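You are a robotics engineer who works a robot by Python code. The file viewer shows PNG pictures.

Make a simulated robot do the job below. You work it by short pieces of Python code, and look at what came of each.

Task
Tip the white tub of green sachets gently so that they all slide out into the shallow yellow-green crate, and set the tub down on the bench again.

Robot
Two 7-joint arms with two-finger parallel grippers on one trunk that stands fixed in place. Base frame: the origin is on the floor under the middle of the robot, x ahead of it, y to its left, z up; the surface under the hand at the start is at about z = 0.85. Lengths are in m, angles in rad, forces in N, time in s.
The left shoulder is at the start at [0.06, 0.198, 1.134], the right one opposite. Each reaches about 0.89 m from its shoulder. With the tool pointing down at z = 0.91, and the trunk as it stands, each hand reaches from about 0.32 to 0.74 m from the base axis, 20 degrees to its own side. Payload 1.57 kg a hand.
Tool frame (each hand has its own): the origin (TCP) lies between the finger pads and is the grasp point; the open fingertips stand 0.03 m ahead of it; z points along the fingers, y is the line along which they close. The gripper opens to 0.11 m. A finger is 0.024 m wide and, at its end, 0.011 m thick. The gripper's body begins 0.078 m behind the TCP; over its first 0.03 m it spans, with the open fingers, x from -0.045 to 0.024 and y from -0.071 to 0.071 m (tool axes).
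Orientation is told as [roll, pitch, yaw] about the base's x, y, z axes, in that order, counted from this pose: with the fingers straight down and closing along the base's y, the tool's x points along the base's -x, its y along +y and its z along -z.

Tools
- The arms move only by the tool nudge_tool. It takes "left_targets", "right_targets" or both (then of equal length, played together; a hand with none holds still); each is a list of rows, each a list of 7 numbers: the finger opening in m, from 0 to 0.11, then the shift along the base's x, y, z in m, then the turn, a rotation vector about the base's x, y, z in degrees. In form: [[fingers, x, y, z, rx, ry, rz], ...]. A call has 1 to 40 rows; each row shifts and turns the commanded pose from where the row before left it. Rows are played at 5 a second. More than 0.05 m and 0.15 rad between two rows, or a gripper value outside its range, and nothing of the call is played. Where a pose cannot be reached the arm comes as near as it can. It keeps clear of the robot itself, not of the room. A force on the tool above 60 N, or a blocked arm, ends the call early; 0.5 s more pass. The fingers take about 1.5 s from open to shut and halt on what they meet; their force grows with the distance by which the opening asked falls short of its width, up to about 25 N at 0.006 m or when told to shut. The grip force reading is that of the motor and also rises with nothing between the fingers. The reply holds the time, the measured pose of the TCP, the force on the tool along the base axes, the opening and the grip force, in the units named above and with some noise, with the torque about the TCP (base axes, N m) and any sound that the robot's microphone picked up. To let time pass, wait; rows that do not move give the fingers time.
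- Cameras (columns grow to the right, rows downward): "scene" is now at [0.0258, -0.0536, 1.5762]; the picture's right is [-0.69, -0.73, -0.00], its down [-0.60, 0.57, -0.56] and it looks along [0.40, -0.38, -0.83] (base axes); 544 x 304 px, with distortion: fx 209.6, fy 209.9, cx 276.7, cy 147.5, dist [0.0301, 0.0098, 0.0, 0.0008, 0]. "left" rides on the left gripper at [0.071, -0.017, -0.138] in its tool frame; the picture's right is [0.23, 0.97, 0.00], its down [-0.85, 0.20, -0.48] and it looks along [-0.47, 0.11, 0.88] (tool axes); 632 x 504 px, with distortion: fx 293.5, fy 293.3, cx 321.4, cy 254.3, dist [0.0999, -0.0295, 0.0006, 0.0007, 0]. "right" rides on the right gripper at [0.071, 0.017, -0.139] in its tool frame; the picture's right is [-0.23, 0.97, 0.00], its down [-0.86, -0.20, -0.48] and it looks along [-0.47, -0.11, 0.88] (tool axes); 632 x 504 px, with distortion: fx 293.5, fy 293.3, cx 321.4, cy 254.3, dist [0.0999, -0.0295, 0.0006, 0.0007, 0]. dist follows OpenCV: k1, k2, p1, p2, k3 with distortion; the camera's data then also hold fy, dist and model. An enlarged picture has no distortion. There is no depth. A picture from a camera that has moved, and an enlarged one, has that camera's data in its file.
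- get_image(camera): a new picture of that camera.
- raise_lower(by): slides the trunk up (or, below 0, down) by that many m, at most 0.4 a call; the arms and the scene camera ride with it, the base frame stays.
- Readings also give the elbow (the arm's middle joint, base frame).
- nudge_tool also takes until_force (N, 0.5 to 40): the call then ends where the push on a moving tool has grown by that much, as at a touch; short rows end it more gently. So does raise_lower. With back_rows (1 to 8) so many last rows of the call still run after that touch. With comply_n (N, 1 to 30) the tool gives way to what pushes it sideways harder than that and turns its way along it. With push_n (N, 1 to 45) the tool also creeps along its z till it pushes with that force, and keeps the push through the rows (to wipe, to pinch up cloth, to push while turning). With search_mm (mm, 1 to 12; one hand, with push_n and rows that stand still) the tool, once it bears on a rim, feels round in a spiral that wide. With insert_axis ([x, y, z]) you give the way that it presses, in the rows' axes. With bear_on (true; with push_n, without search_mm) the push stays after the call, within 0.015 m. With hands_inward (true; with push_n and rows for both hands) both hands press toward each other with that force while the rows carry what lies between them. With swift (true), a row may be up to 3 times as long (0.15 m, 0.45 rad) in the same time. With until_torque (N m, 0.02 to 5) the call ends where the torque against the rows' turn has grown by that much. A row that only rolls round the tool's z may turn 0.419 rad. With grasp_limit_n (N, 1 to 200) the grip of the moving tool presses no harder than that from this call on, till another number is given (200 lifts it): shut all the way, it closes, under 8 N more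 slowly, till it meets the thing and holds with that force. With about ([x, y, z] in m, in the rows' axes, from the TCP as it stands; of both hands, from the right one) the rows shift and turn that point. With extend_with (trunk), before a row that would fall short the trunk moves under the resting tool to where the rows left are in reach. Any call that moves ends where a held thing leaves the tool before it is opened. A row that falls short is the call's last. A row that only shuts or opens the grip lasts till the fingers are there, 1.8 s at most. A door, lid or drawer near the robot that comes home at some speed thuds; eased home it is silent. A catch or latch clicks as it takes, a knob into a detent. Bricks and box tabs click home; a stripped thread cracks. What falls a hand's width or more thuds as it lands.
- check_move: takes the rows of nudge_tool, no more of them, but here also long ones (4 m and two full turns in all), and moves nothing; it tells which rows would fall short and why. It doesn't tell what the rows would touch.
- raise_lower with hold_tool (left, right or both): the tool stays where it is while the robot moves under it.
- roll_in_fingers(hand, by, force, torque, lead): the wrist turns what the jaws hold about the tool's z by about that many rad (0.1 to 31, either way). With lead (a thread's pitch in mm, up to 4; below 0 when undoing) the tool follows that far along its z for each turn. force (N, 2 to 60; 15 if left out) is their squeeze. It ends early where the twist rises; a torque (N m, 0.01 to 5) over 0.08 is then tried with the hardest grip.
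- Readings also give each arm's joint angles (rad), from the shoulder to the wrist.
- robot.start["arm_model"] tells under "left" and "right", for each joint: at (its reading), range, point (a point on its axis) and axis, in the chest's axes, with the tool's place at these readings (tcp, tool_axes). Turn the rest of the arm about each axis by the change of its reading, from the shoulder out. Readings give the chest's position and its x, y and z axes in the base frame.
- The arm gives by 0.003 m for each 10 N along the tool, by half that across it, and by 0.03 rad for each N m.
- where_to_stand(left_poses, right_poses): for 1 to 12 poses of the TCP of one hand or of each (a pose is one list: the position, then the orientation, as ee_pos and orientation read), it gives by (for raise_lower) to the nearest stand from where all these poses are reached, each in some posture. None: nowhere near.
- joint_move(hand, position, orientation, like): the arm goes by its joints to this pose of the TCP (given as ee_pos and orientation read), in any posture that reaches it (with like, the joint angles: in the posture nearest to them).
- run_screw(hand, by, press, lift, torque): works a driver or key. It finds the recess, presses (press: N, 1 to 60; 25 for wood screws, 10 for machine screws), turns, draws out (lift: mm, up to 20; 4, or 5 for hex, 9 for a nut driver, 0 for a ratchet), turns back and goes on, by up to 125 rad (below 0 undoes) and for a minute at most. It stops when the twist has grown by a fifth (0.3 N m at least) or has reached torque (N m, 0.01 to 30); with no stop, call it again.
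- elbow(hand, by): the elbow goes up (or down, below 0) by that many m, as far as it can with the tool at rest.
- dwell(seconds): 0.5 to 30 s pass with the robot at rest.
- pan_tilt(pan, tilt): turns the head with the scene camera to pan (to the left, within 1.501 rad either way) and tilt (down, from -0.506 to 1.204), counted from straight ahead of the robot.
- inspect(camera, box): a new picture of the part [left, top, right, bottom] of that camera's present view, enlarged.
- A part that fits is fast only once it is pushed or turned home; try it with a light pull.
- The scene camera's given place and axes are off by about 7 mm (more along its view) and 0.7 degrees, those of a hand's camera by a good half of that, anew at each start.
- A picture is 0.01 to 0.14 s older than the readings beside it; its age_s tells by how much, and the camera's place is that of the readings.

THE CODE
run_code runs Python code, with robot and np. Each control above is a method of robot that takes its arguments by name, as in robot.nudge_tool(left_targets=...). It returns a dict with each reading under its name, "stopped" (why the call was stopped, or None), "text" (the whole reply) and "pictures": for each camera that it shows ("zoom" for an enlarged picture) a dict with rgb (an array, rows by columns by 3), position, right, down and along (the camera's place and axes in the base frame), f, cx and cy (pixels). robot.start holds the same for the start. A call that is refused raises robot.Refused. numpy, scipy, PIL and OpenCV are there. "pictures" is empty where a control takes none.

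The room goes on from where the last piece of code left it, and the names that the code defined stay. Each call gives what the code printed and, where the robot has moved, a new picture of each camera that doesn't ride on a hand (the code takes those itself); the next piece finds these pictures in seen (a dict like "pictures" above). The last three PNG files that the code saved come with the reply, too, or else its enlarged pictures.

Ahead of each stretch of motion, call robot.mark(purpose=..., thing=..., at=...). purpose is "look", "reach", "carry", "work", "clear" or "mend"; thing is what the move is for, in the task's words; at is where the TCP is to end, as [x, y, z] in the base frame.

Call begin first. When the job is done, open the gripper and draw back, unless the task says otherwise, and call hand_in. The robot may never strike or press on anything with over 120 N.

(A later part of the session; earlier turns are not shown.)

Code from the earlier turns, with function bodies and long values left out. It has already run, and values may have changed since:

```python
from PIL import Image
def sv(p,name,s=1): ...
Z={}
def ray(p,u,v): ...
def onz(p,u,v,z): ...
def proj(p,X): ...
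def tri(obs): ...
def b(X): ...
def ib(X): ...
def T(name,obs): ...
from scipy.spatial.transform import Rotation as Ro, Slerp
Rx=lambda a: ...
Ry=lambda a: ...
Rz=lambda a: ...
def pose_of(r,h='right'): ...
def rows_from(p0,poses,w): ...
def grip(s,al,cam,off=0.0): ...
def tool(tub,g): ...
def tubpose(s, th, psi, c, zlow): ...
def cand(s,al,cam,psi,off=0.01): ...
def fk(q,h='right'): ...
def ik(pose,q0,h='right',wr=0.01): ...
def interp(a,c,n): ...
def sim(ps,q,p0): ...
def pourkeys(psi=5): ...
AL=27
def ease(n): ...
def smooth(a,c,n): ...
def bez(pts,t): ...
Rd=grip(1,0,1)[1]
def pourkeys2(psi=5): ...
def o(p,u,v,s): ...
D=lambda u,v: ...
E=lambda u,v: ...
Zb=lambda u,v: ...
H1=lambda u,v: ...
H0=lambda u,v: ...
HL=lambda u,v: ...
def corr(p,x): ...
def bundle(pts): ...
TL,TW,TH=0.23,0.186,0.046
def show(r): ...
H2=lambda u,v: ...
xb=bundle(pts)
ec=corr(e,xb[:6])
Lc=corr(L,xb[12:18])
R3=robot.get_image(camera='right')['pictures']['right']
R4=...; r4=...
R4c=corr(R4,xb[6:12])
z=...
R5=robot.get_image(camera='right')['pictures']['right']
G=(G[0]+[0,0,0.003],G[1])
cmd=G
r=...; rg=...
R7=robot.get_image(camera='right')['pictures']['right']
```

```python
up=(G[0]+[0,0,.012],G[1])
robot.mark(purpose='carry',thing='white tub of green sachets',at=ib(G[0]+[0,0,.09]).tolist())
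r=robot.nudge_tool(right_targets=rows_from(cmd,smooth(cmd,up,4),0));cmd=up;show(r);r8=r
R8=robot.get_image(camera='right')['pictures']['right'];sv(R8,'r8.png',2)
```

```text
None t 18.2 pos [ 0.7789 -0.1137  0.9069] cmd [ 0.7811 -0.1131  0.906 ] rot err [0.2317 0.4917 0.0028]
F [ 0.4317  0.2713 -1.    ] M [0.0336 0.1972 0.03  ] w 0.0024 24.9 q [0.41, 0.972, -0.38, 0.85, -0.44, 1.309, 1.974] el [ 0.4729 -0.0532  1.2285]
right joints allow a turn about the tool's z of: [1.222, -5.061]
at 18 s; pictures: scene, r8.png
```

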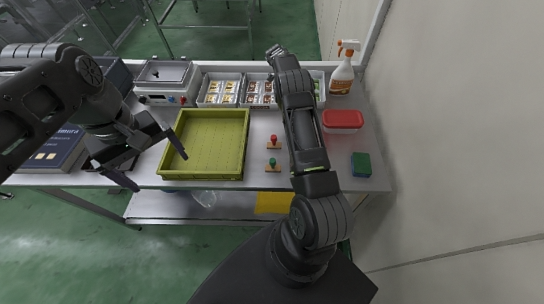

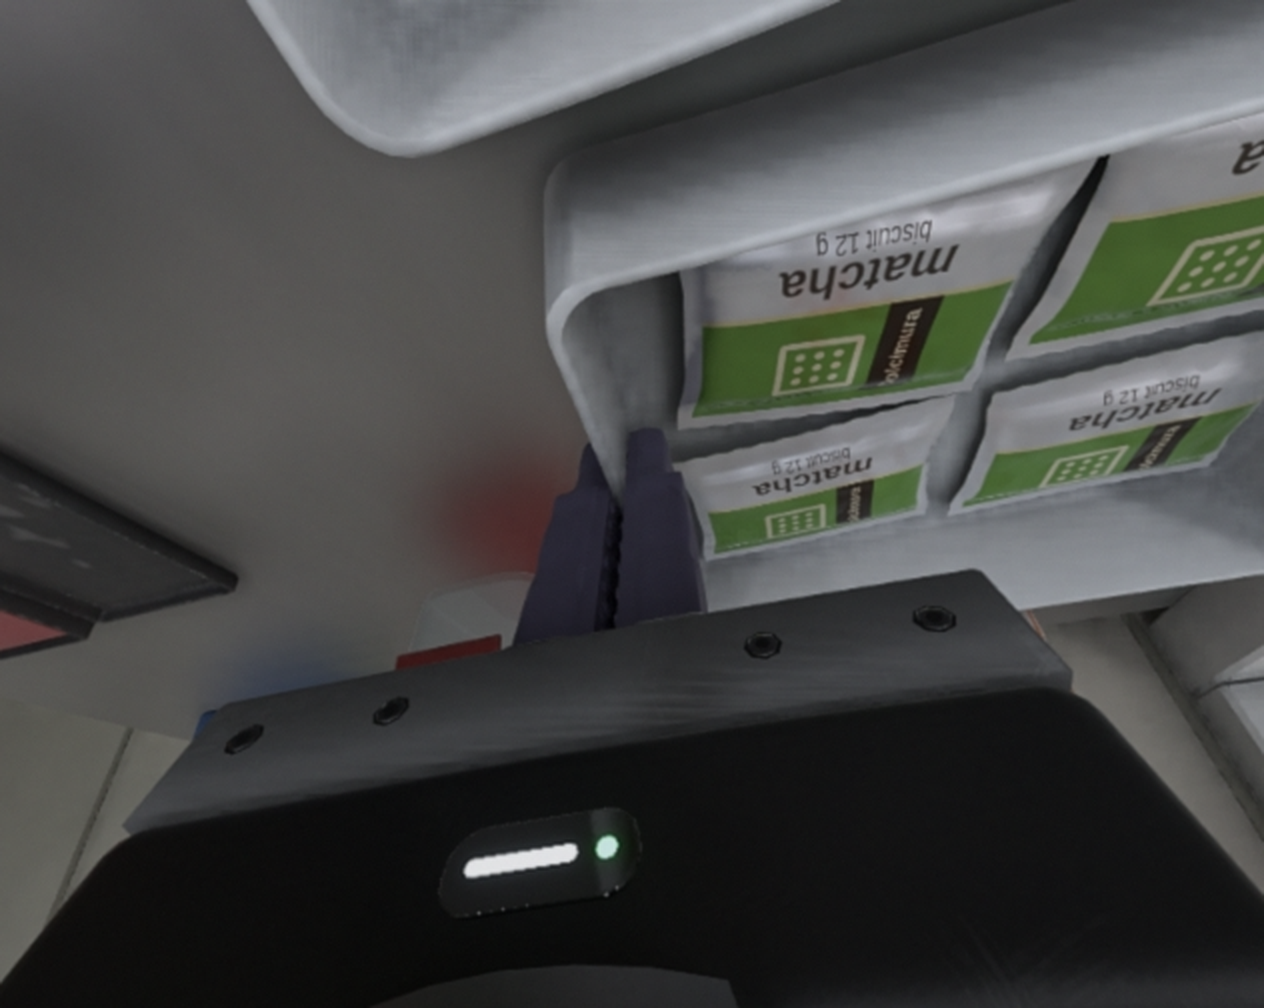

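```python
r=robot.nudge_tool(right_targets=[[0.0,0,0,0,0,0,0]]*8);show(r);print(r['right_mean force'])
from scipy.interpolate import PchipInterpolator
g=(np.array([0,0.025,0.0]),grip(1,AL,1)[1])
TH_=[0,20,40,60,80,100,112,120,125,130,140]
fv=PchipInterpolator(TH_,[.06,.14,.22,.285,.33,.345,.35,.355,.358,.36,.365])
fz=PchipInterpolator(TH_,[.947,.932,.903,.885,.877,.877,.882,.897,.92,.945,.995])
def pp(th): return tool(tubpose(1,th,2,(0.572,float(fv(th))),float(fz(th))),g)
P0=pp(0)
cp=[cmd[0],cmd[0]+[0,0,.085],cmd[0]+[0,0,.10],cmd[0]+[-.06,.05,.09],P0[0]]
tt=np.linspace(0,1,400);C=np.array([bez(cp,t) for t in tt]);sl=np.r_[0,np.cumsum(np.linalg.norm(np.diff(C,axis=0),axis=1))]
s=Slerp([0,1],Ro.from_matrix([cmd[1],P0[1]]))
car=[(np.array([np.interp(x*sl[-1],sl,C[:,i]) for i in range(3)]),s(np.clip((x-.15)/.85,0,1)).as_matrix()) for x in ease(24)]
for p in car: print(p[0],round(p[0][2]-TH,3))
rc=rows_from(cmd,car,0.0)
print(robot.check_move(right_targets=rc+rows_from(P0,[pp(t) for t in [10,20,30,40,60,80,100,112,120,130,140]],0.0))['text'])
for t in TH_: p=pp(t);print(t,p[0],'wrist',p[0]-.243*p[1][:,2])
```

```text
None t 19.9 pos [ 0.7789 -0.1139  0.9067] cmd [ 0.7811 -0.1131  0.906 ] rot err [0.2317 0.4917 0.0028]
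F [-0.898   0.8022 -2.7   ] M [0.0191 0.1834 0.01  ] w 0.0024 25.0 q [0.41, 0.972, -0.38, 0.85, -0.44, 1.309, 1.974] el [ 0.4698 -0.0541  1.2307]
right joints allow a turn about the tool's z of: [1.222, -5.061]
[0.05, -0.11, -1.3]
[ 0.7811 -0.1131  0.9085] 0.863
[ 0.781  -0.1131  0.9159] 0.87
[ 0.781  -0.113   0.9276] 0.882
[ 0.7805 -0.1127  0.9432] 0.897
[ 0.7784 -0.1108  0.9621] 0.916
[ 0.7698 -0.1035  0.9807] 0.935
[ 0.7528 -0.0889  0.9908] 0.945
[ 0.7326 -0.0715  0.9948] 0.949
[ 0.711  -0.0527  0.9963] 0.95
[ 0.6883 -0.033   0.9968] 0.951
[ 0.665  -0.0127  0.9967] 0.951
[0.6415 0.008  0.9964] 0.95
[0.6179 0.0286 0.9959] 0.95
[0.5947 0.049  0.9955] 0.949
[0.5722 0.0688 0.995 ] 0.949
[0.5506 0.0877 0.9945] 0.949
[0.5304 0.1056 0.9942] 0.948
[0.5118 0.122  0.9938] 0.948
[0.4952 0.1366 0.9936] 0.948
[0.4808 0.1493 0.9933] 0.947
[0.4691 0.1596 0.9932] 0.947
[0.4604 0.1674 0.9931] 0.947
[0.4549 0.1722 0.993 ] 0.947
[0.453  0.1739 0.993 ] 0.947
every row is in reach
0 [0.453  0.1739 0.993 ] wrist [0.4491 0.2842 1.2095]
20 [0.4537 0.2311 1.0156] wrist [0.4527 0.2607 1.2568]
40 [0.4549 0.2768 1.0141] wrist [0.4569 0.2221 1.2509]
60 [0.4564 0.3001 1.0102] wrist [0.461  0.1679 1.214 ]
80 [0.4579 0.3012 1.0012] wrist [0.4647 0.1072 1.1474]
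100 [0.4594 0.2752 0.9932] wrist [0.4675 0.043  1.0643]
112 [0.4601 0.2592 0.9914] wrist [0.4685 0.0173 1.0126]
120 [0.4605 0.2522 0.9992] wrist [0.469  0.0097 0.9865]
125 [0.4607 0.2487 1.0167] wrist [0.4691 0.0082 0.9828]
130 [0.4609 0.245  1.0354] wrist [0.4692 0.0083 0.9807]
140 [0.4613 0.2411 1.0708] wrist [0.4691 0.0176 0.9759]
at 20 s; pictures: scene
```

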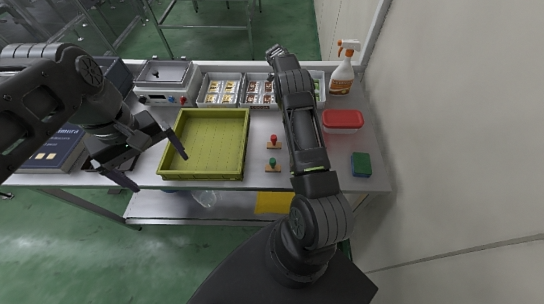

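```python
robot.mark(purpose='carry',thing='white tub of green sachets',at=ib(P0[0]).tolist())
r=robot.nudge_tool(right_targets=rc);cmd=P0;show(r)
def pics():
    global PR,PL
    PR=robot.get_image(camera='right')['pictures']['right'];sv(PR,'r.png',1.5)
    PL=robot.get_image(camera='left')['pictures']['left'];sv(PL,'l.png',1.5)
    Z['n']=robot.inspect(camera='scene',box=[140,80,300,190])['pictures']['zoom'];sv(Z['n'],'s.png',2)
pics()
```

```text
None t 25.8 pos [0.4496 0.1744 0.9933] cmd [0.453  0.1739 0.993 ] rot err [-0.047   0.1006 -0.1999]
F [-0.0498  0.7794 -1.3   ] M [ 0.034   0.2113 -0.02  ] w 0.0024 25.3 q [-0.679, 0.66, -0.553, 1.717, -0.293, 1.321, 2.644] el [0.2879 0.0462 1.3824]
right joints allow a turn about the tool's z of: [0.349, -5.76]
at 26 s; pictures: scene, r.png, l.png, s.png
```

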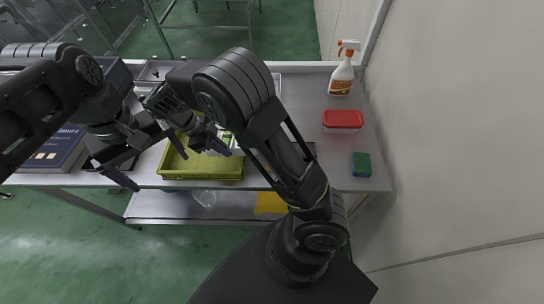

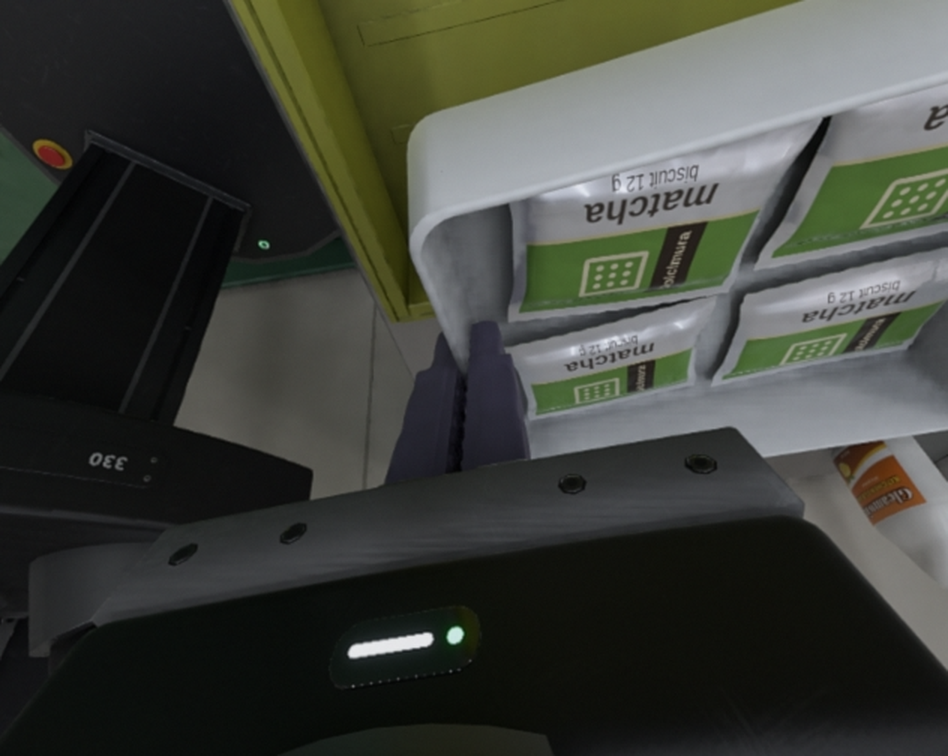

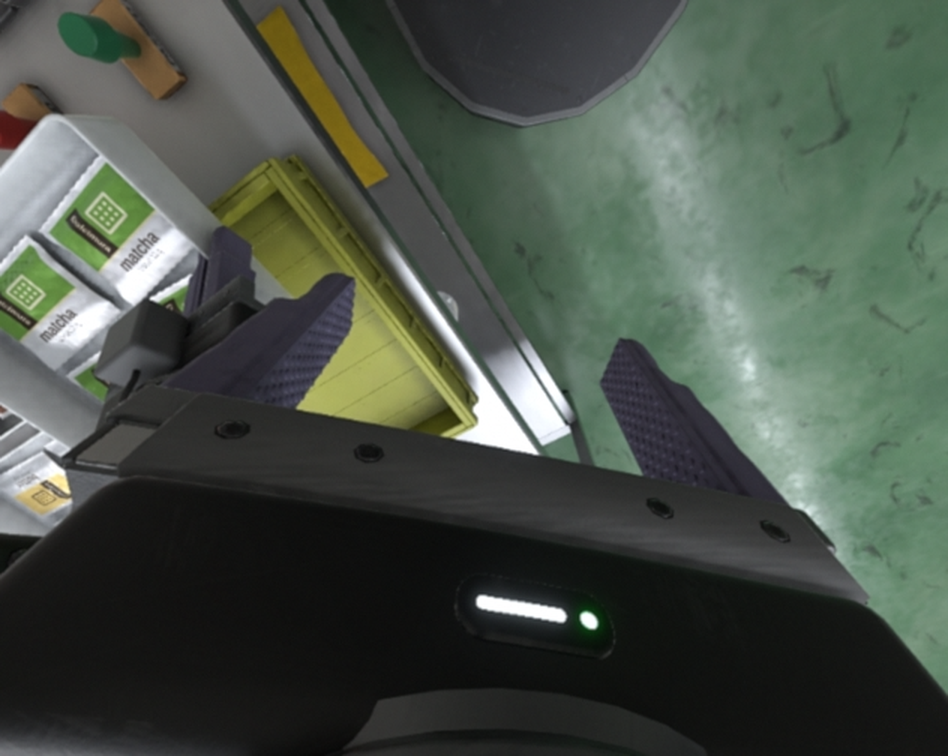

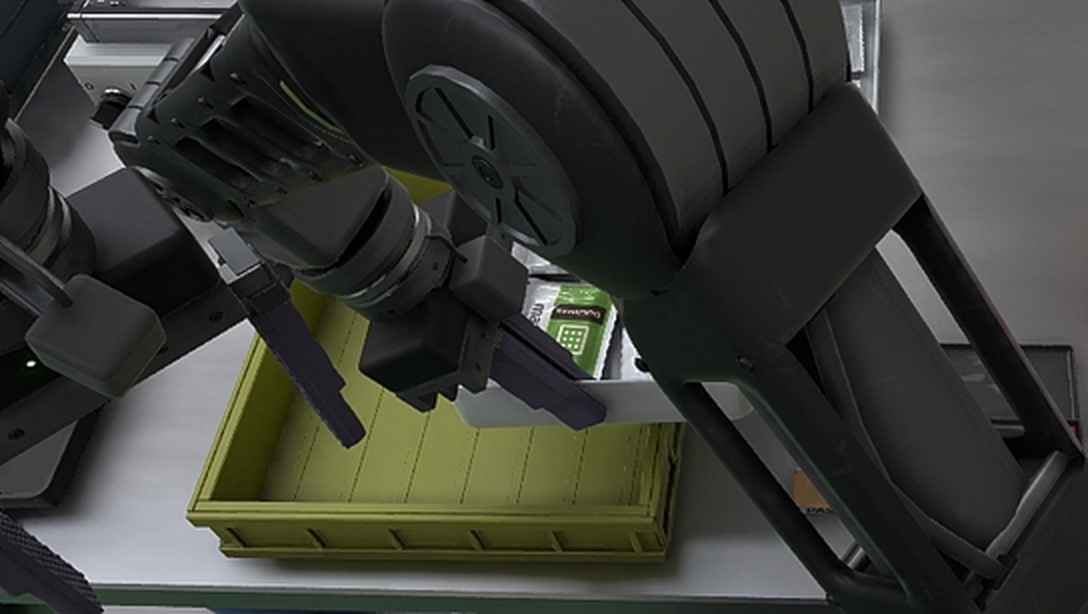

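```python
Rc=corr(PR,xb[6:12])
for n,uv,z in [('outer corner',(396,321),.902),('outer edge',(250,0),.902),('inner edge',(290,0),.902),('inner edge',(400,285),.902),('inner floor',(320,0),.855),('inner floor',(405,200),.855)]: print(n,b(onz(*o(Rc,*uv,1.5),z)))
T('cnr',[o(Rc,396,321,1.5),o(ec,995,655,2.5),o(Lc,272,160,1.5)])
t1=[pp(t) for t in 80*ease(30)]
rt=rows_from(cmd,t1,0.0)
print(robot.check_move(right_targets=rt+rows_from(t1[-1],[pp(t) for t in [90,100,112,120,130,140]],0.0))['text'])
```

```text
outer corner [0.404  0.1206 0.902 ]
outer edge [0.4084 0.2639 0.902 ]
inner edge [0.4199 0.2619 0.902 ]
inner edge [0.415  0.1463 0.902 ]
inner floor [0.4183 0.2491 0.855 ]
inner floor [0.4237 0.1636 0.855 ]
cnr [ 0.3799 -0.1879  0.9056] [0.405  0.125  0.9056] [0.0007 0.0011 0.0018]
every row is in reach
at 26 s; pictures: scene
```

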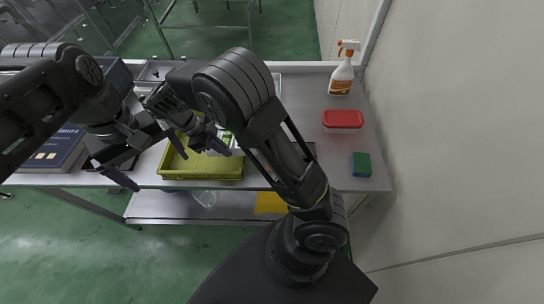

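```python
robot.mark(purpose='work',thing='white tub of green sachets, tipped into the yellow-green crate',at=ib(pp(120)[0]).tolist())
r=robot.nudge_tool(right_targets=rt);cmd=t1[-1];show(r);pics()
```

```text
None t 32.1 pos [0.4561 0.301  1.001 ] cmd [0.4579 0.3012 1.0012] rot err [ 0.1097  0.1071 -0.0104]
F [-0.0764 -0.2102 -1.9   ] M [-0.0382  0.1566  0.01  ] w 0.0024 25.3 q [0.438, 0.33, 0.367, 2.225, 1.395, 0.321, 0.768] el [ 0.3655 -0.118   1.3835]
right joints allow a turn about the tool's z of: [2.269, -6.283]
at 32 s; pictures: scene, r.png, l.png, s.png
```

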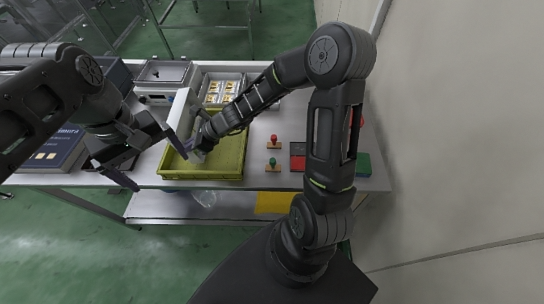

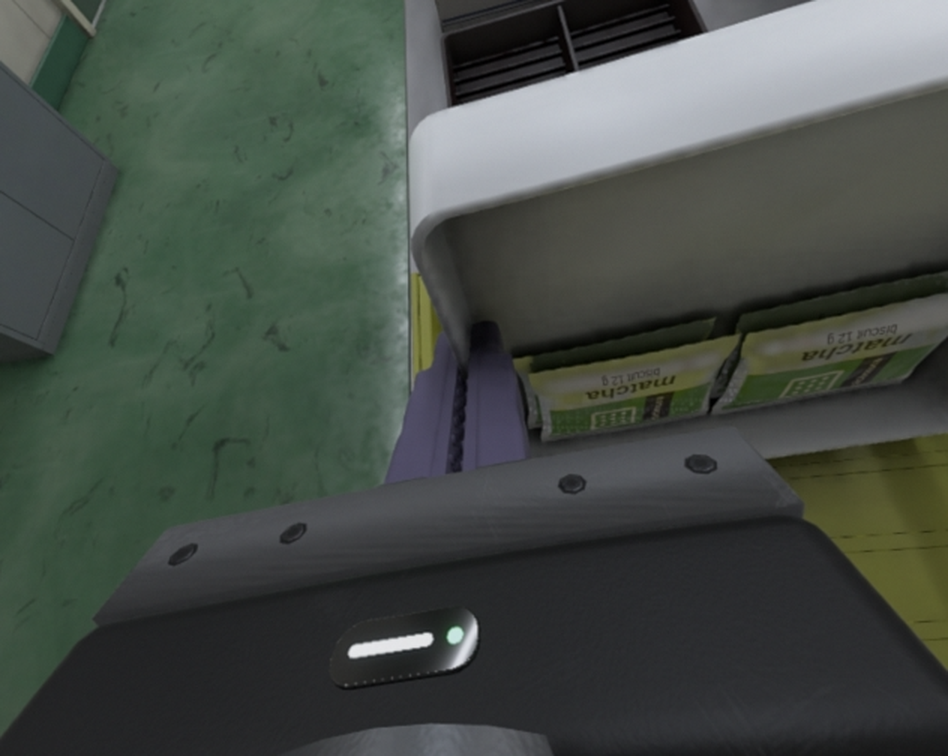

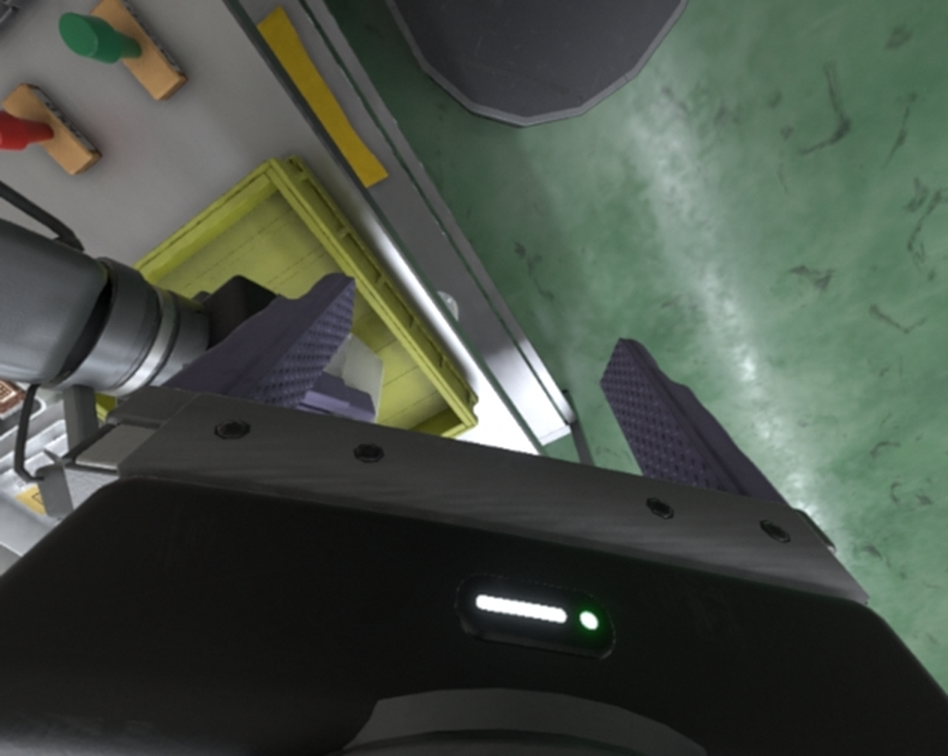

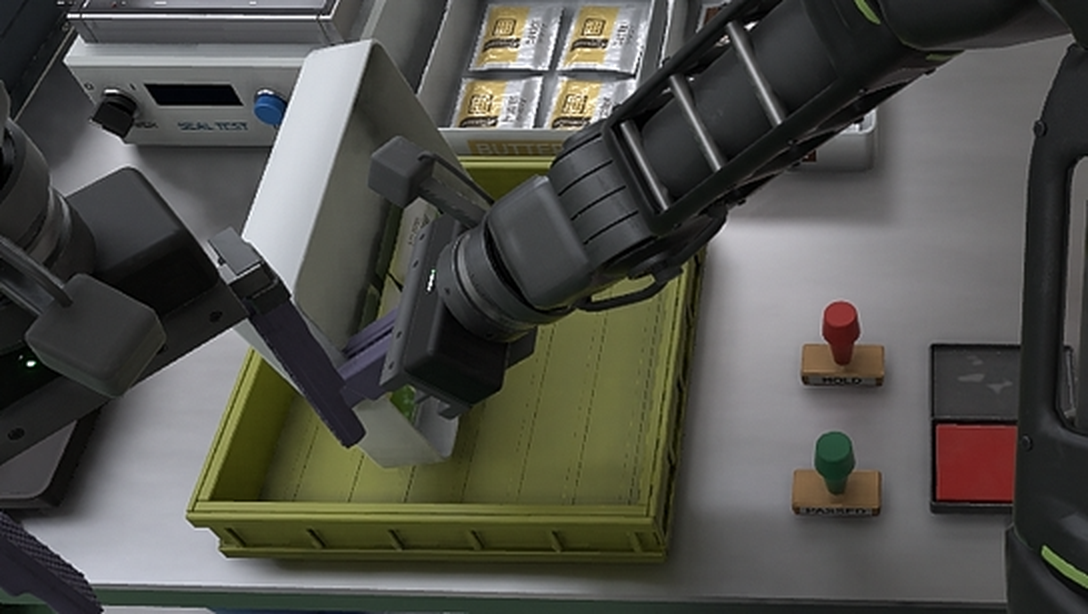

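```python
fz=PchipInterpolator(TH_,[.947,.932,.903,.885,.877,.877,.886,.908,.93,.955,1.005])
t2=[pp(t) for t in 80+37*ease(24)]
rt=rows_from(cmd,t2,0.0)
c=robot.check_move(right_targets=rt)['text'];print(c)
if c.startswith('every'):
    r=robot.nudge_tool(right_targets=rt);cmd=t2[-1];show(r);pics()
```

```text
every row is in reach
None t 37.8 pos [0.4585 0.2543 1.0047] cmd [0.4604 0.2545 1.003 ] rot err [0.0504 0.2116 0.4145]
F [-1.4711  0.5347 -0.5   ] M [-0.0386  0.1425 -0.01  ] w 0.0024 24.9 q [0.791, 0.632, 0.314, 2.283, 1.677, 1.089, 0.0] el [ 0.4368 -0.1459  1.3006]
right joints allow a turn about the tool's z of: [2.967, -2.967]
at 38 s; pictures: scene, r.png, l.png, s.png
```

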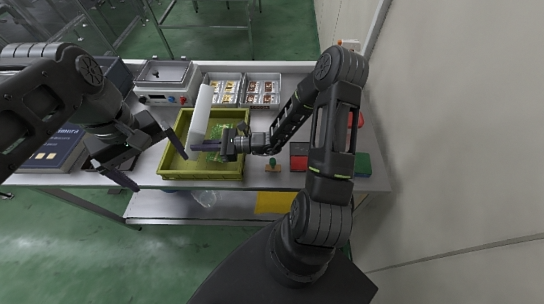

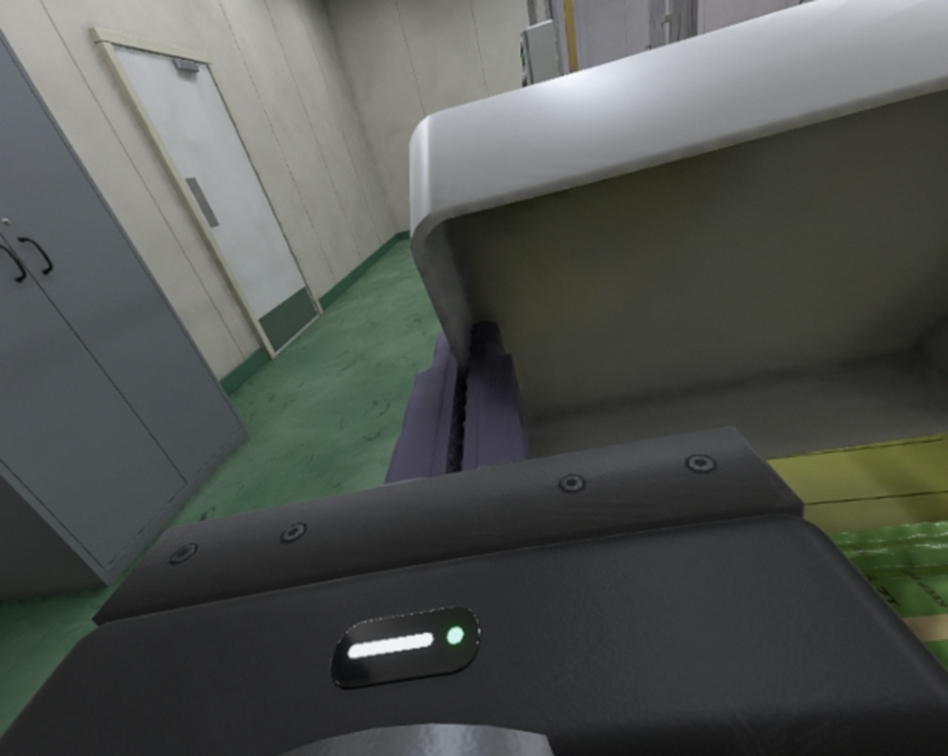

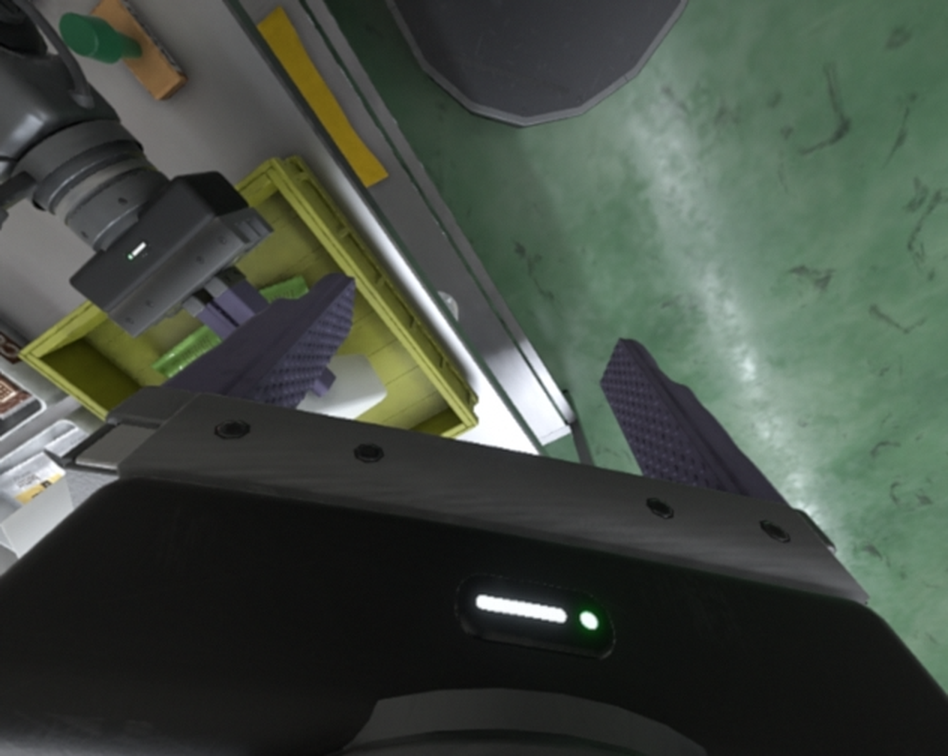

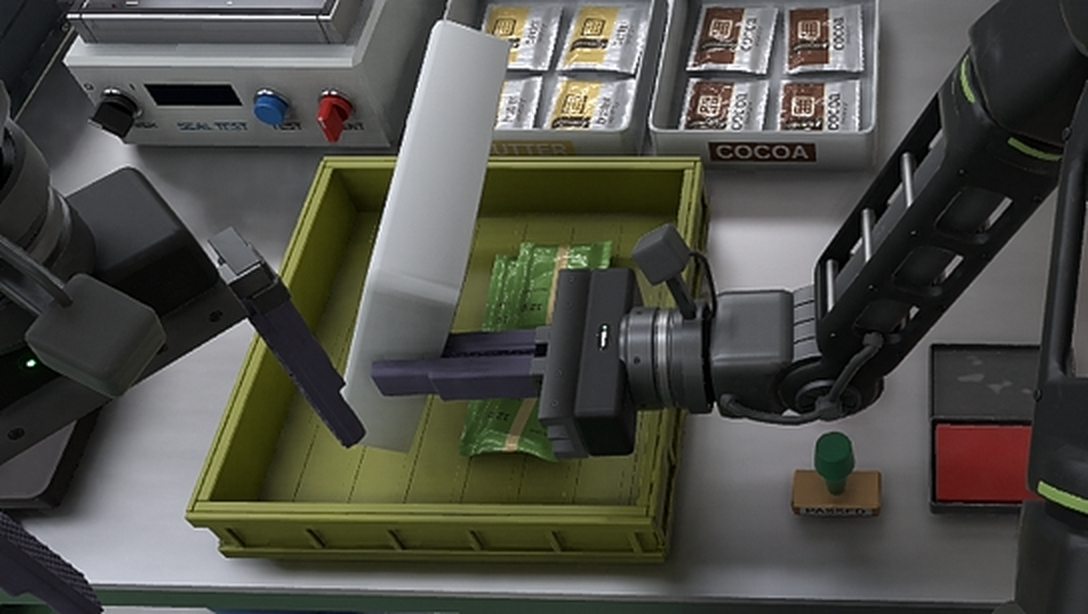

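```python
ss=lambda x:(lambda t:t*t*(3-2*t))(np.clip(x,0,1))
cor=np.array([[x,y,z] for x in (0,TL) for y in (-TW/2,TW/2) for z in (0,-TH)])-g[0]
back=[]
N=40
for i in range(1,N+1):
    t=i/N
    th=117*(1-ss(t/.66));h=ss((t-.17)/.66);psi=2+(-5.4-2)*ss((t-.17)/.55)
    Q=Rz(psi)@Rx(th)
    zl=float(fz(117))+(.947-float(fz(117)))*ss(t/.24)+(.856-.947)*ss((t-.73)/.27)
    p=cmd[0]+(G[0]-cmd[0])*h;p[2]=zl-(cor@Q.T)[:,2].min()
    back.append((p,Q@g[1]));cc=p+cor@Q.T
    print(i,round(th),np.round(p,3),np.round(cc.min(0),3),np.round(cc.max(0),3),'wr',np.round(p-.243*back[-1][1][:,2],2))
rb=rows_from(cmd,back,0.0);A=np.array(rb);print(np.linalg.norm(A[:,1:4],axis=1).max(),np.radians(np.linalg.norm(A[:,4:],axis=1).max()))
print(robot.check_move(right_targets=rb)['text'])
```

```text
1 117 [0.46  0.255 1.005] [0.457 0.224 0.899] [0.691 0.356 1.086] wr [0.47 0.01 1.01]
2 115 [0.46  0.255 1.01 ] [0.457 0.226 0.903] [0.691 0.354 1.091] wr [0.47 0.01 1.02]
3 113 [0.46  0.255 1.018] [0.457 0.228 0.909] [0.691 0.351 1.099] wr [0.47 0.01 1.04]
4 110 [0.46  0.255 1.027] [0.457 0.232 0.916] [0.691 0.346 1.107] wr [0.47 0.01 1.06]
5 106 [0.46  0.255 1.037] [0.458 0.236 0.924] [0.691 0.339 1.115] wr [0.47 0.02 1.08]
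6 102 [0.46  0.255 1.047] [0.458 0.241 0.931] [0.691 0.331 1.123] wr [0.47 0.02 1.11]
7 97 [0.46  0.254 1.055] [0.458 0.247 0.938] [0.691 0.322 1.128] wr [0.47 0.03 1.14]
8 91 [0.462 0.252 1.061] [0.461 0.251 0.943] [0.692 0.309 1.13 ] wr [0.47 0.03 1.17]
9 85 [0.467 0.247 1.068] [0.465 0.238 0.946] [0.697 0.306 1.135] wr [0.47 0.04 1.19]
10 79 [0.473 0.24  1.071] [0.472 0.218 0.947] [0.704 0.304 1.138] wr [0.48 0.05 1.22]
11 73 [0.482 0.23  1.073] [0.481 0.195 0.947] [0.713 0.299 1.138] wr [0.49 0.05 1.24]
12 66 [0.493 0.217 1.074] [0.492 0.17  0.947] [0.724 0.291 1.136] wr [0.5  0.06 1.26]
13 60 [0.505 0.203 1.072] [0.504 0.144 0.947] [0.736 0.279 1.131] wr [0.51 0.07 1.28]
14 53 [0.519 0.187 1.069] [0.519 0.117 0.947] [0.749 0.266 1.123] wr [0.52 0.08 1.29]
15 47 [0.534 0.17  1.064] [0.534 0.088 0.947] [0.764 0.25  1.114] wr [0.53 0.09 1.29]
16 40 [0.55  0.152 1.058] [0.549 0.058 0.947] [0.781 0.233 1.102] wr [0.55 0.1  1.29]
17 34 [0.567 0.132 1.051] [0.565 0.029 0.947] [0.799 0.214 1.089] wr [0.57 0.1  1.29]
18 28 [0.585 0.112 1.043] [0.581 0.001 0.947] [0.817 0.194 1.075] wr [0.58 0.11 1.29]
19 22 [0.603 0.092 1.035] [ 0.598 -0.027  0.947] [0.836 0.172 1.06 ] wr [0.6  0.11 1.28]
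20 17 [0.621 0.071 1.026] [ 0.615 -0.053  0.947] [0.854 0.149 1.046] wr [0.62 0.11 1.27]
21 13 [0.639 0.05  1.018] [ 0.632 -0.078  0.947] [0.873 0.126 1.033] wr [0.64 0.11 1.25]
22 9 [0.657 0.029 1.01 ] [ 0.649 -0.102  0.947] [0.891 0.103 1.021] wr [0.66 0.11 1.24]
23 5 [0.674 0.009 1.004] [ 0.666 -0.125  0.947] [0.909 0.081 1.01 ] wr [0.68 0.1  1.23]
24 3 [ 0.691 -0.01   0.999] [ 0.682 -0.146  0.947] [0.926 0.06  1.002] wr [0.7  0.09 1.22]
25 1 [ 0.707 -0.029  0.995] [ 0.698 -0.166  0.947] [0.942 0.04  0.996] wr [0.72 0.08 1.21]
26 0 [ 0.723 -0.046  0.993] [ 0.712 -0.184  0.947] [0.958 0.022 0.993] wr [0.73 0.06 1.21]
27 0 [ 0.736 -0.062  0.993] [ 0.725 -0.2    0.947] [0.972 0.006 0.993] wr [0.75 0.05 1.21]
28 0 [ 0.749 -0.076  0.993] [ 0.738 -0.215  0.947] [ 0.984 -0.008  0.993] wr [0.76 0.03 1.21]
29 0 [ 0.759 -0.088  0.993] [ 0.748 -0.227  0.947] [ 0.995 -0.02   0.993] wr [0.77 0.02 1.21]
30 0 [ 0.768 -0.098  0.992] [ 0.757 -0.237  0.946] [ 1.003 -0.031  0.992] wr [0.78 0.01 1.21]
31 0 [ 0.775 -0.106  0.986] [ 0.764 -0.245  0.94 ] [ 1.01  -0.038  0.986] wr [0.79 0.   1.2 ]
32 0 [ 0.779 -0.111  0.978] [ 0.768 -0.25   0.932] [ 1.015 -0.043  0.978] wr [ 0.79 -0.    1.19]
33 0 [ 0.781 -0.113  0.967] [ 0.77  -0.252  0.921] [ 1.016 -0.045  0.967] wr [ 0.79 -0.    1.18]
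34 0 [ 0.781 -0.113  0.955] [ 0.77  -0.252  0.909] [ 1.016 -0.045  0.955] wr [ 0.79 -0.    1.17]
35 0 [ 0.781 -0.113  0.942] [ 0.77  -0.252  0.896] [ 1.016 -0.045  0.942] wr [ 0.79 -0.    1.16]
36 0 [ 0.781 -0.113  0.93 ] [ 0.77  -0.252  0.884] [ 1.016 -0.045  0.93 ] wr [ 0.79 -0.    1.15]
37 0 [ 0.781 -0.113  0.919] [ 0.77  -0.252  0.873] [ 1.016 -0.045  0.919] wr [ 0.79 -0.    1.14]
38 0 [ 0.781 -0.113  0.91 ] [ 0.77  -0.252  0.864] [ 1.016 -0.045  0.91 ] wr [ 0.79 -0.    1.13]
39 0 [ 0.781 -0.113  0.904] [ 0.77  -0.252  0.858] [ 1.016 -0.045  0.904] wr [ 0.79 -0.    1.12]
40 0 [ 0.781 -0.113  0.902] [ 0.77  -0.252  0.856] [ 1.016 -0.045  0.902] wr [ 0.79 -0.    1.12]
0.02895302175339655 0.11614848936601295
every row is in reach
at 38 s; pictures: scene
```

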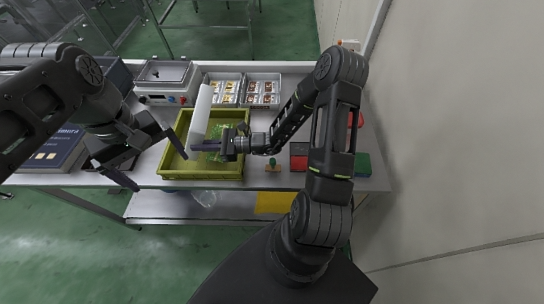

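```python
robot.mark(purpose='carry',thing='empty white tub, back onto the bench',at=ib(G[0]).tolist())
r=robot.nudge_tool(right_targets=rb);cmd=back[-1];show(r)
if r['stopped'] is None and r['right_gripper_force']>15:
    r=robot.nudge_tool(right_targets=rows_from(cmd,smooth(cmd,G,4),0.0),until_force=4);cmd=G;show(r)
pics()
```

```text
None t 46.2 pos [ 0.7781 -0.1144  0.9019] cmd [ 0.7811 -0.1131  0.902 ] rot err [ 0.1374  0.0895 -0.1909]
F [ 1.0318 -1.0888 -1.1   ] M [0.0309 0.0982 0.    ] w 0.0024 25.1 q [0.354, 0.997, -0.517, 0.86, -0.325, 1.276, 1.941] el [ 0.4682 -0.0412  1.2286]
right joints allow a turn about the tool's z of: [1.222, -5.061]
None t 47.2 pos [ 0.7786 -0.1139  0.8962] cmd [ 0.7811 -0.1131  0.894 ] rot err [ 0.1128 -0.1649 -0.233 ]
F [ 1.1272 -0.1718  0.8   ] M [-0.1276 -0.0107  0.03  ] w 0.0024 25.3 q [0.36, 1.009, -0.517, 0.857, -0.323, 1.264, 1.946] el [ 0.4675 -0.0412  1.2214]
right joints allow a turn about the tool's z of: [1.222, -5.061]
at 47 s; pictures: scene, r.png, l.png, s.png
```

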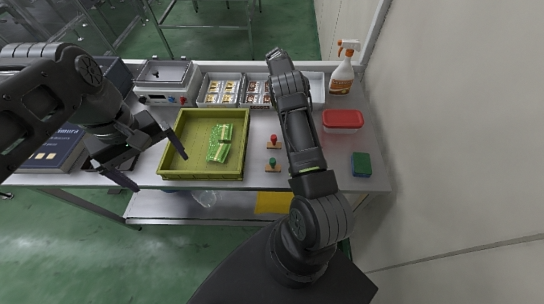

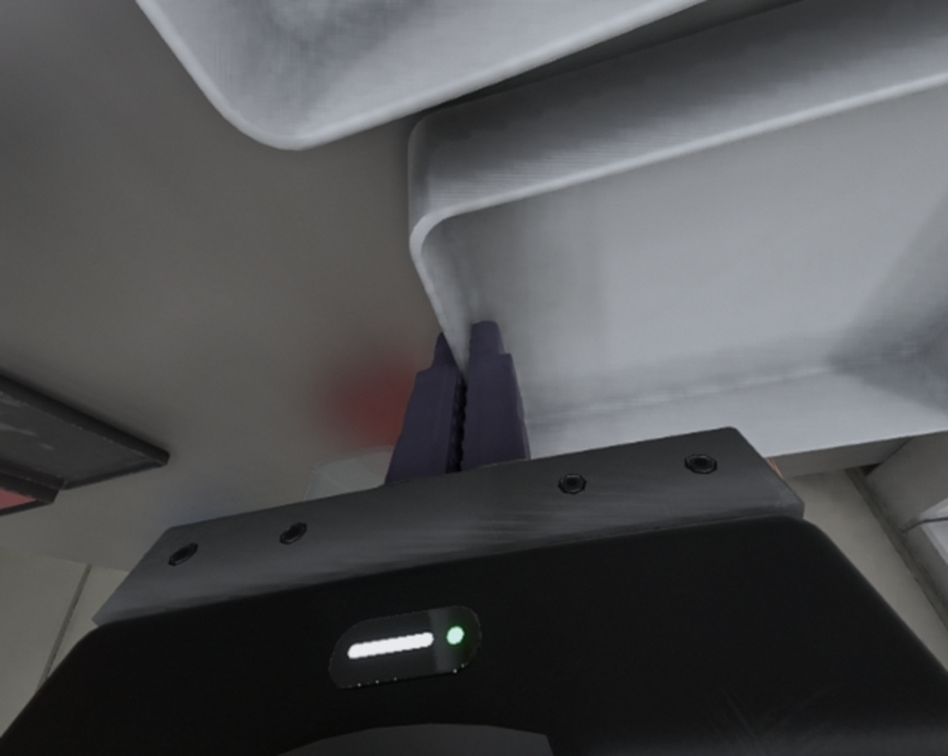

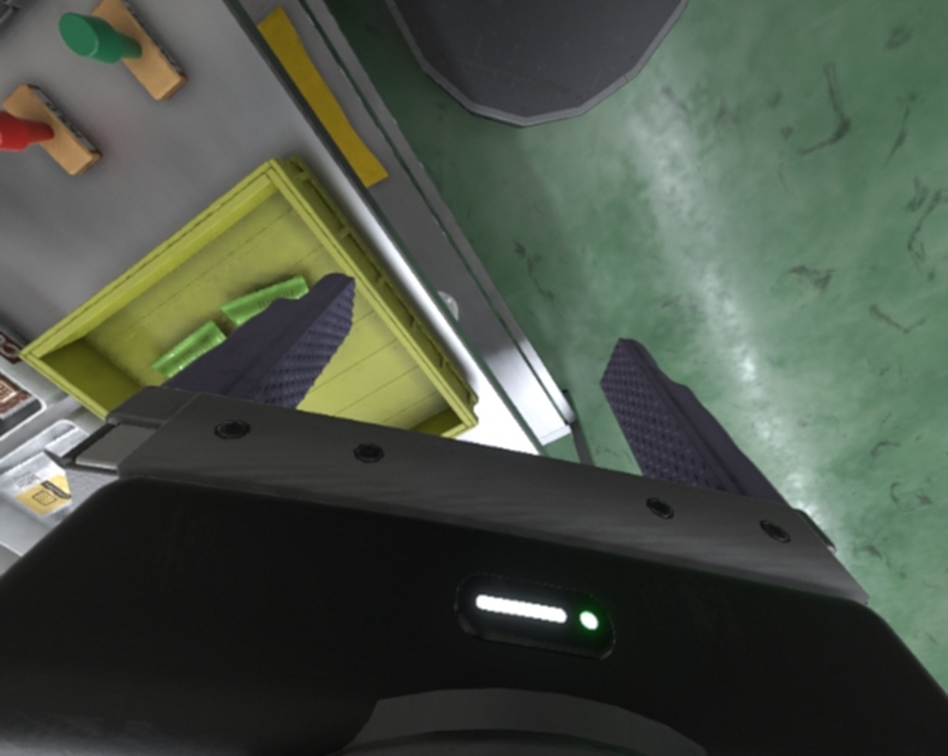

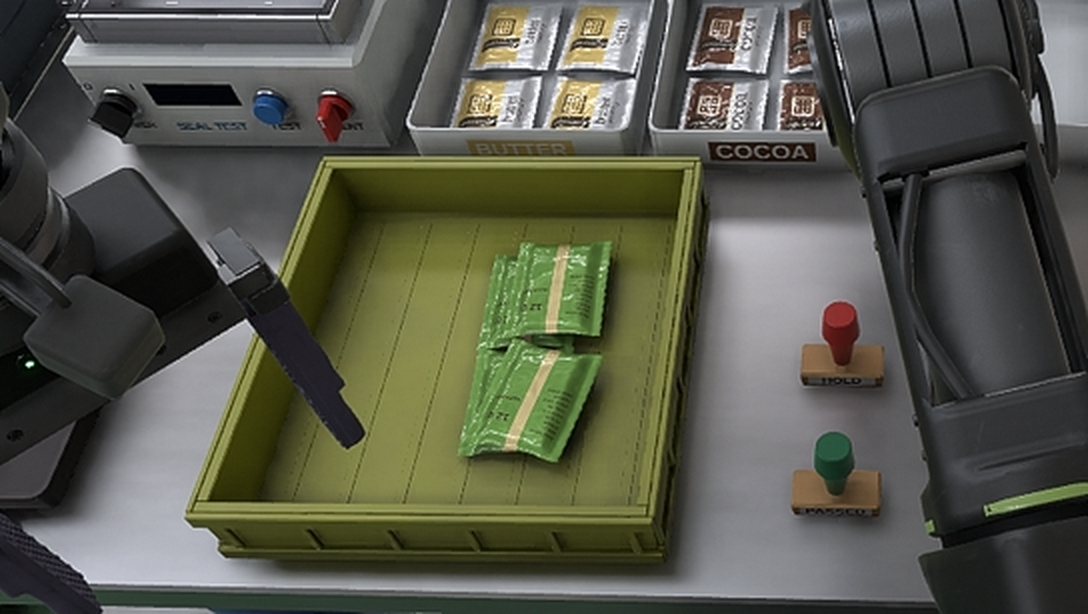

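```python
end=np.array([0.60,-0.20,1.10])
ps=[(bez([G[0],G[0]+[0,.02,.09],G[0]+[0,.02,.16],end],t),Rz(-5.4)@Rx(-AL*(1-ss((t-.15)/.85)))@Rd) for t in ease(16)]
rw=[[0.04,0,0,0,0,0,0]]+rows_from(cmd,ps,[0.04]*7+[0.11]*9)
c=robot.check_move(right_targets=rw)['text'];print(c)
if c.startswith('every'):
    robot.mark(purpose='clear',thing='white tub',at=ib(end).tolist())
    r=robot.nudge_tool(right_targets=rw);cmd=ps[-1];show(r)
    sv(robot.inspect(camera='scene',box=[140,40,390,195])['pictures']['zoom'],'f1.png',2)
    sv(robot.inspect(camera='scene',box=[195,118,245,168])['pictures']['zoom'],'f2.png',2)
    sv(robot.get_image(camera='right')['pictures']['right'],'f3.png',1.5)
```

```text
every row is in reach
None t 51.8 pos [ 0.5964 -0.1999  1.1026] cmd [ 0.6 -0.2  1.1] rot err [0.1818 0.0981 0.1477]
F [0.2903 0.2751 0.5   ] M [ 0.0134 -0.0287 -0.02  ] w 0.1095 0.1 q [0.3, -0.079, -0.508, 1.709, -0.288, 1.257, 1.665] el [ 0.2672 -0.1896  1.4186]
right joints allow a turn about the tool's z of: [1.222, -4.712]
at 52 s; pictures: scene, f1.png, f2.png, f3.png
```

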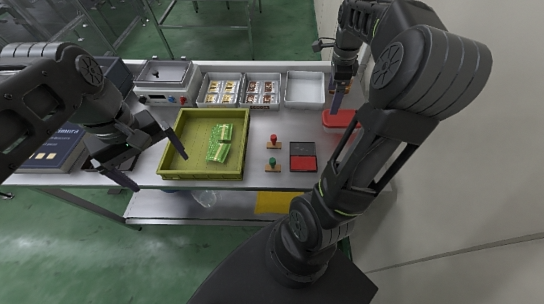

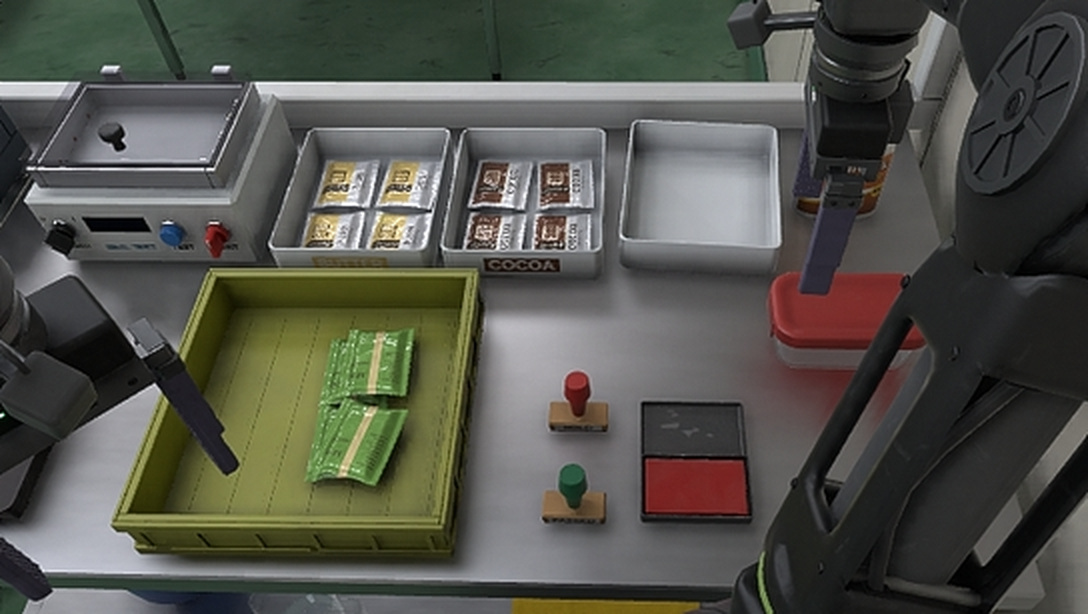

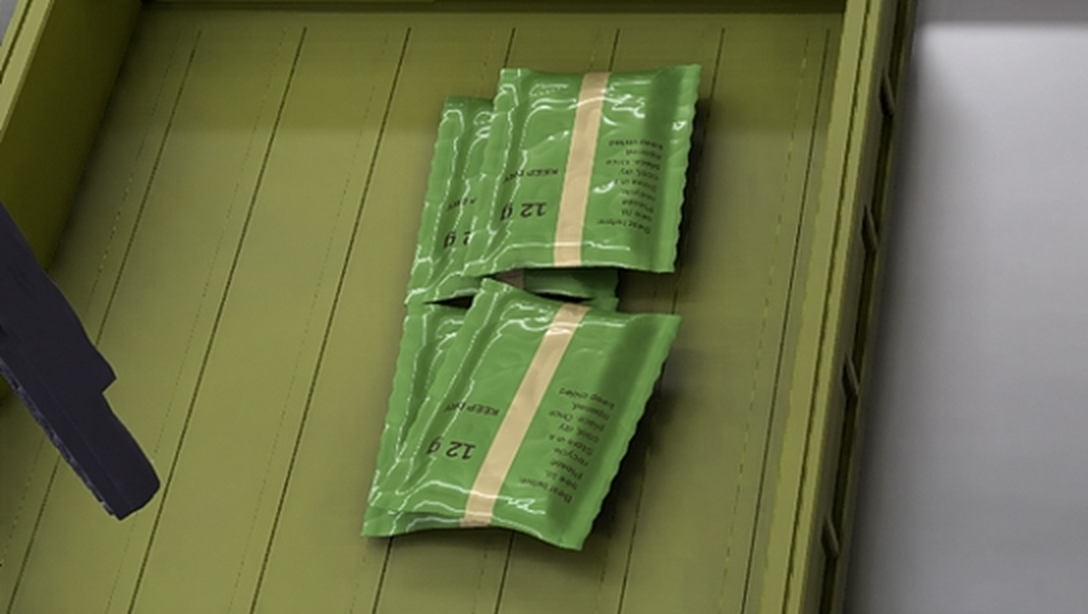

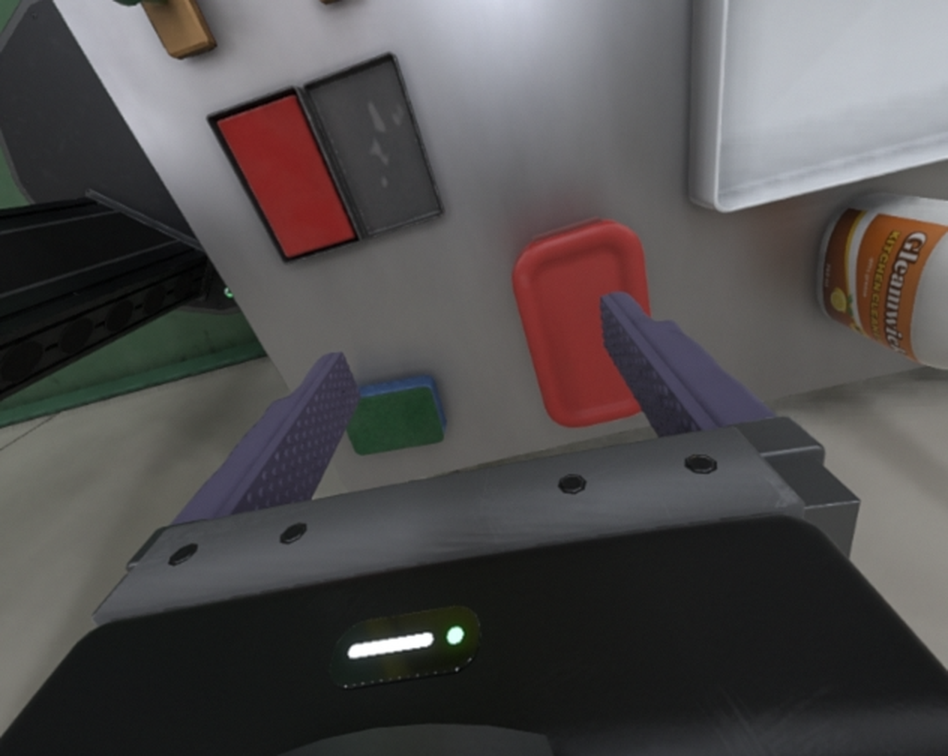

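Request:
hand_in()

```text
Handed in.
```

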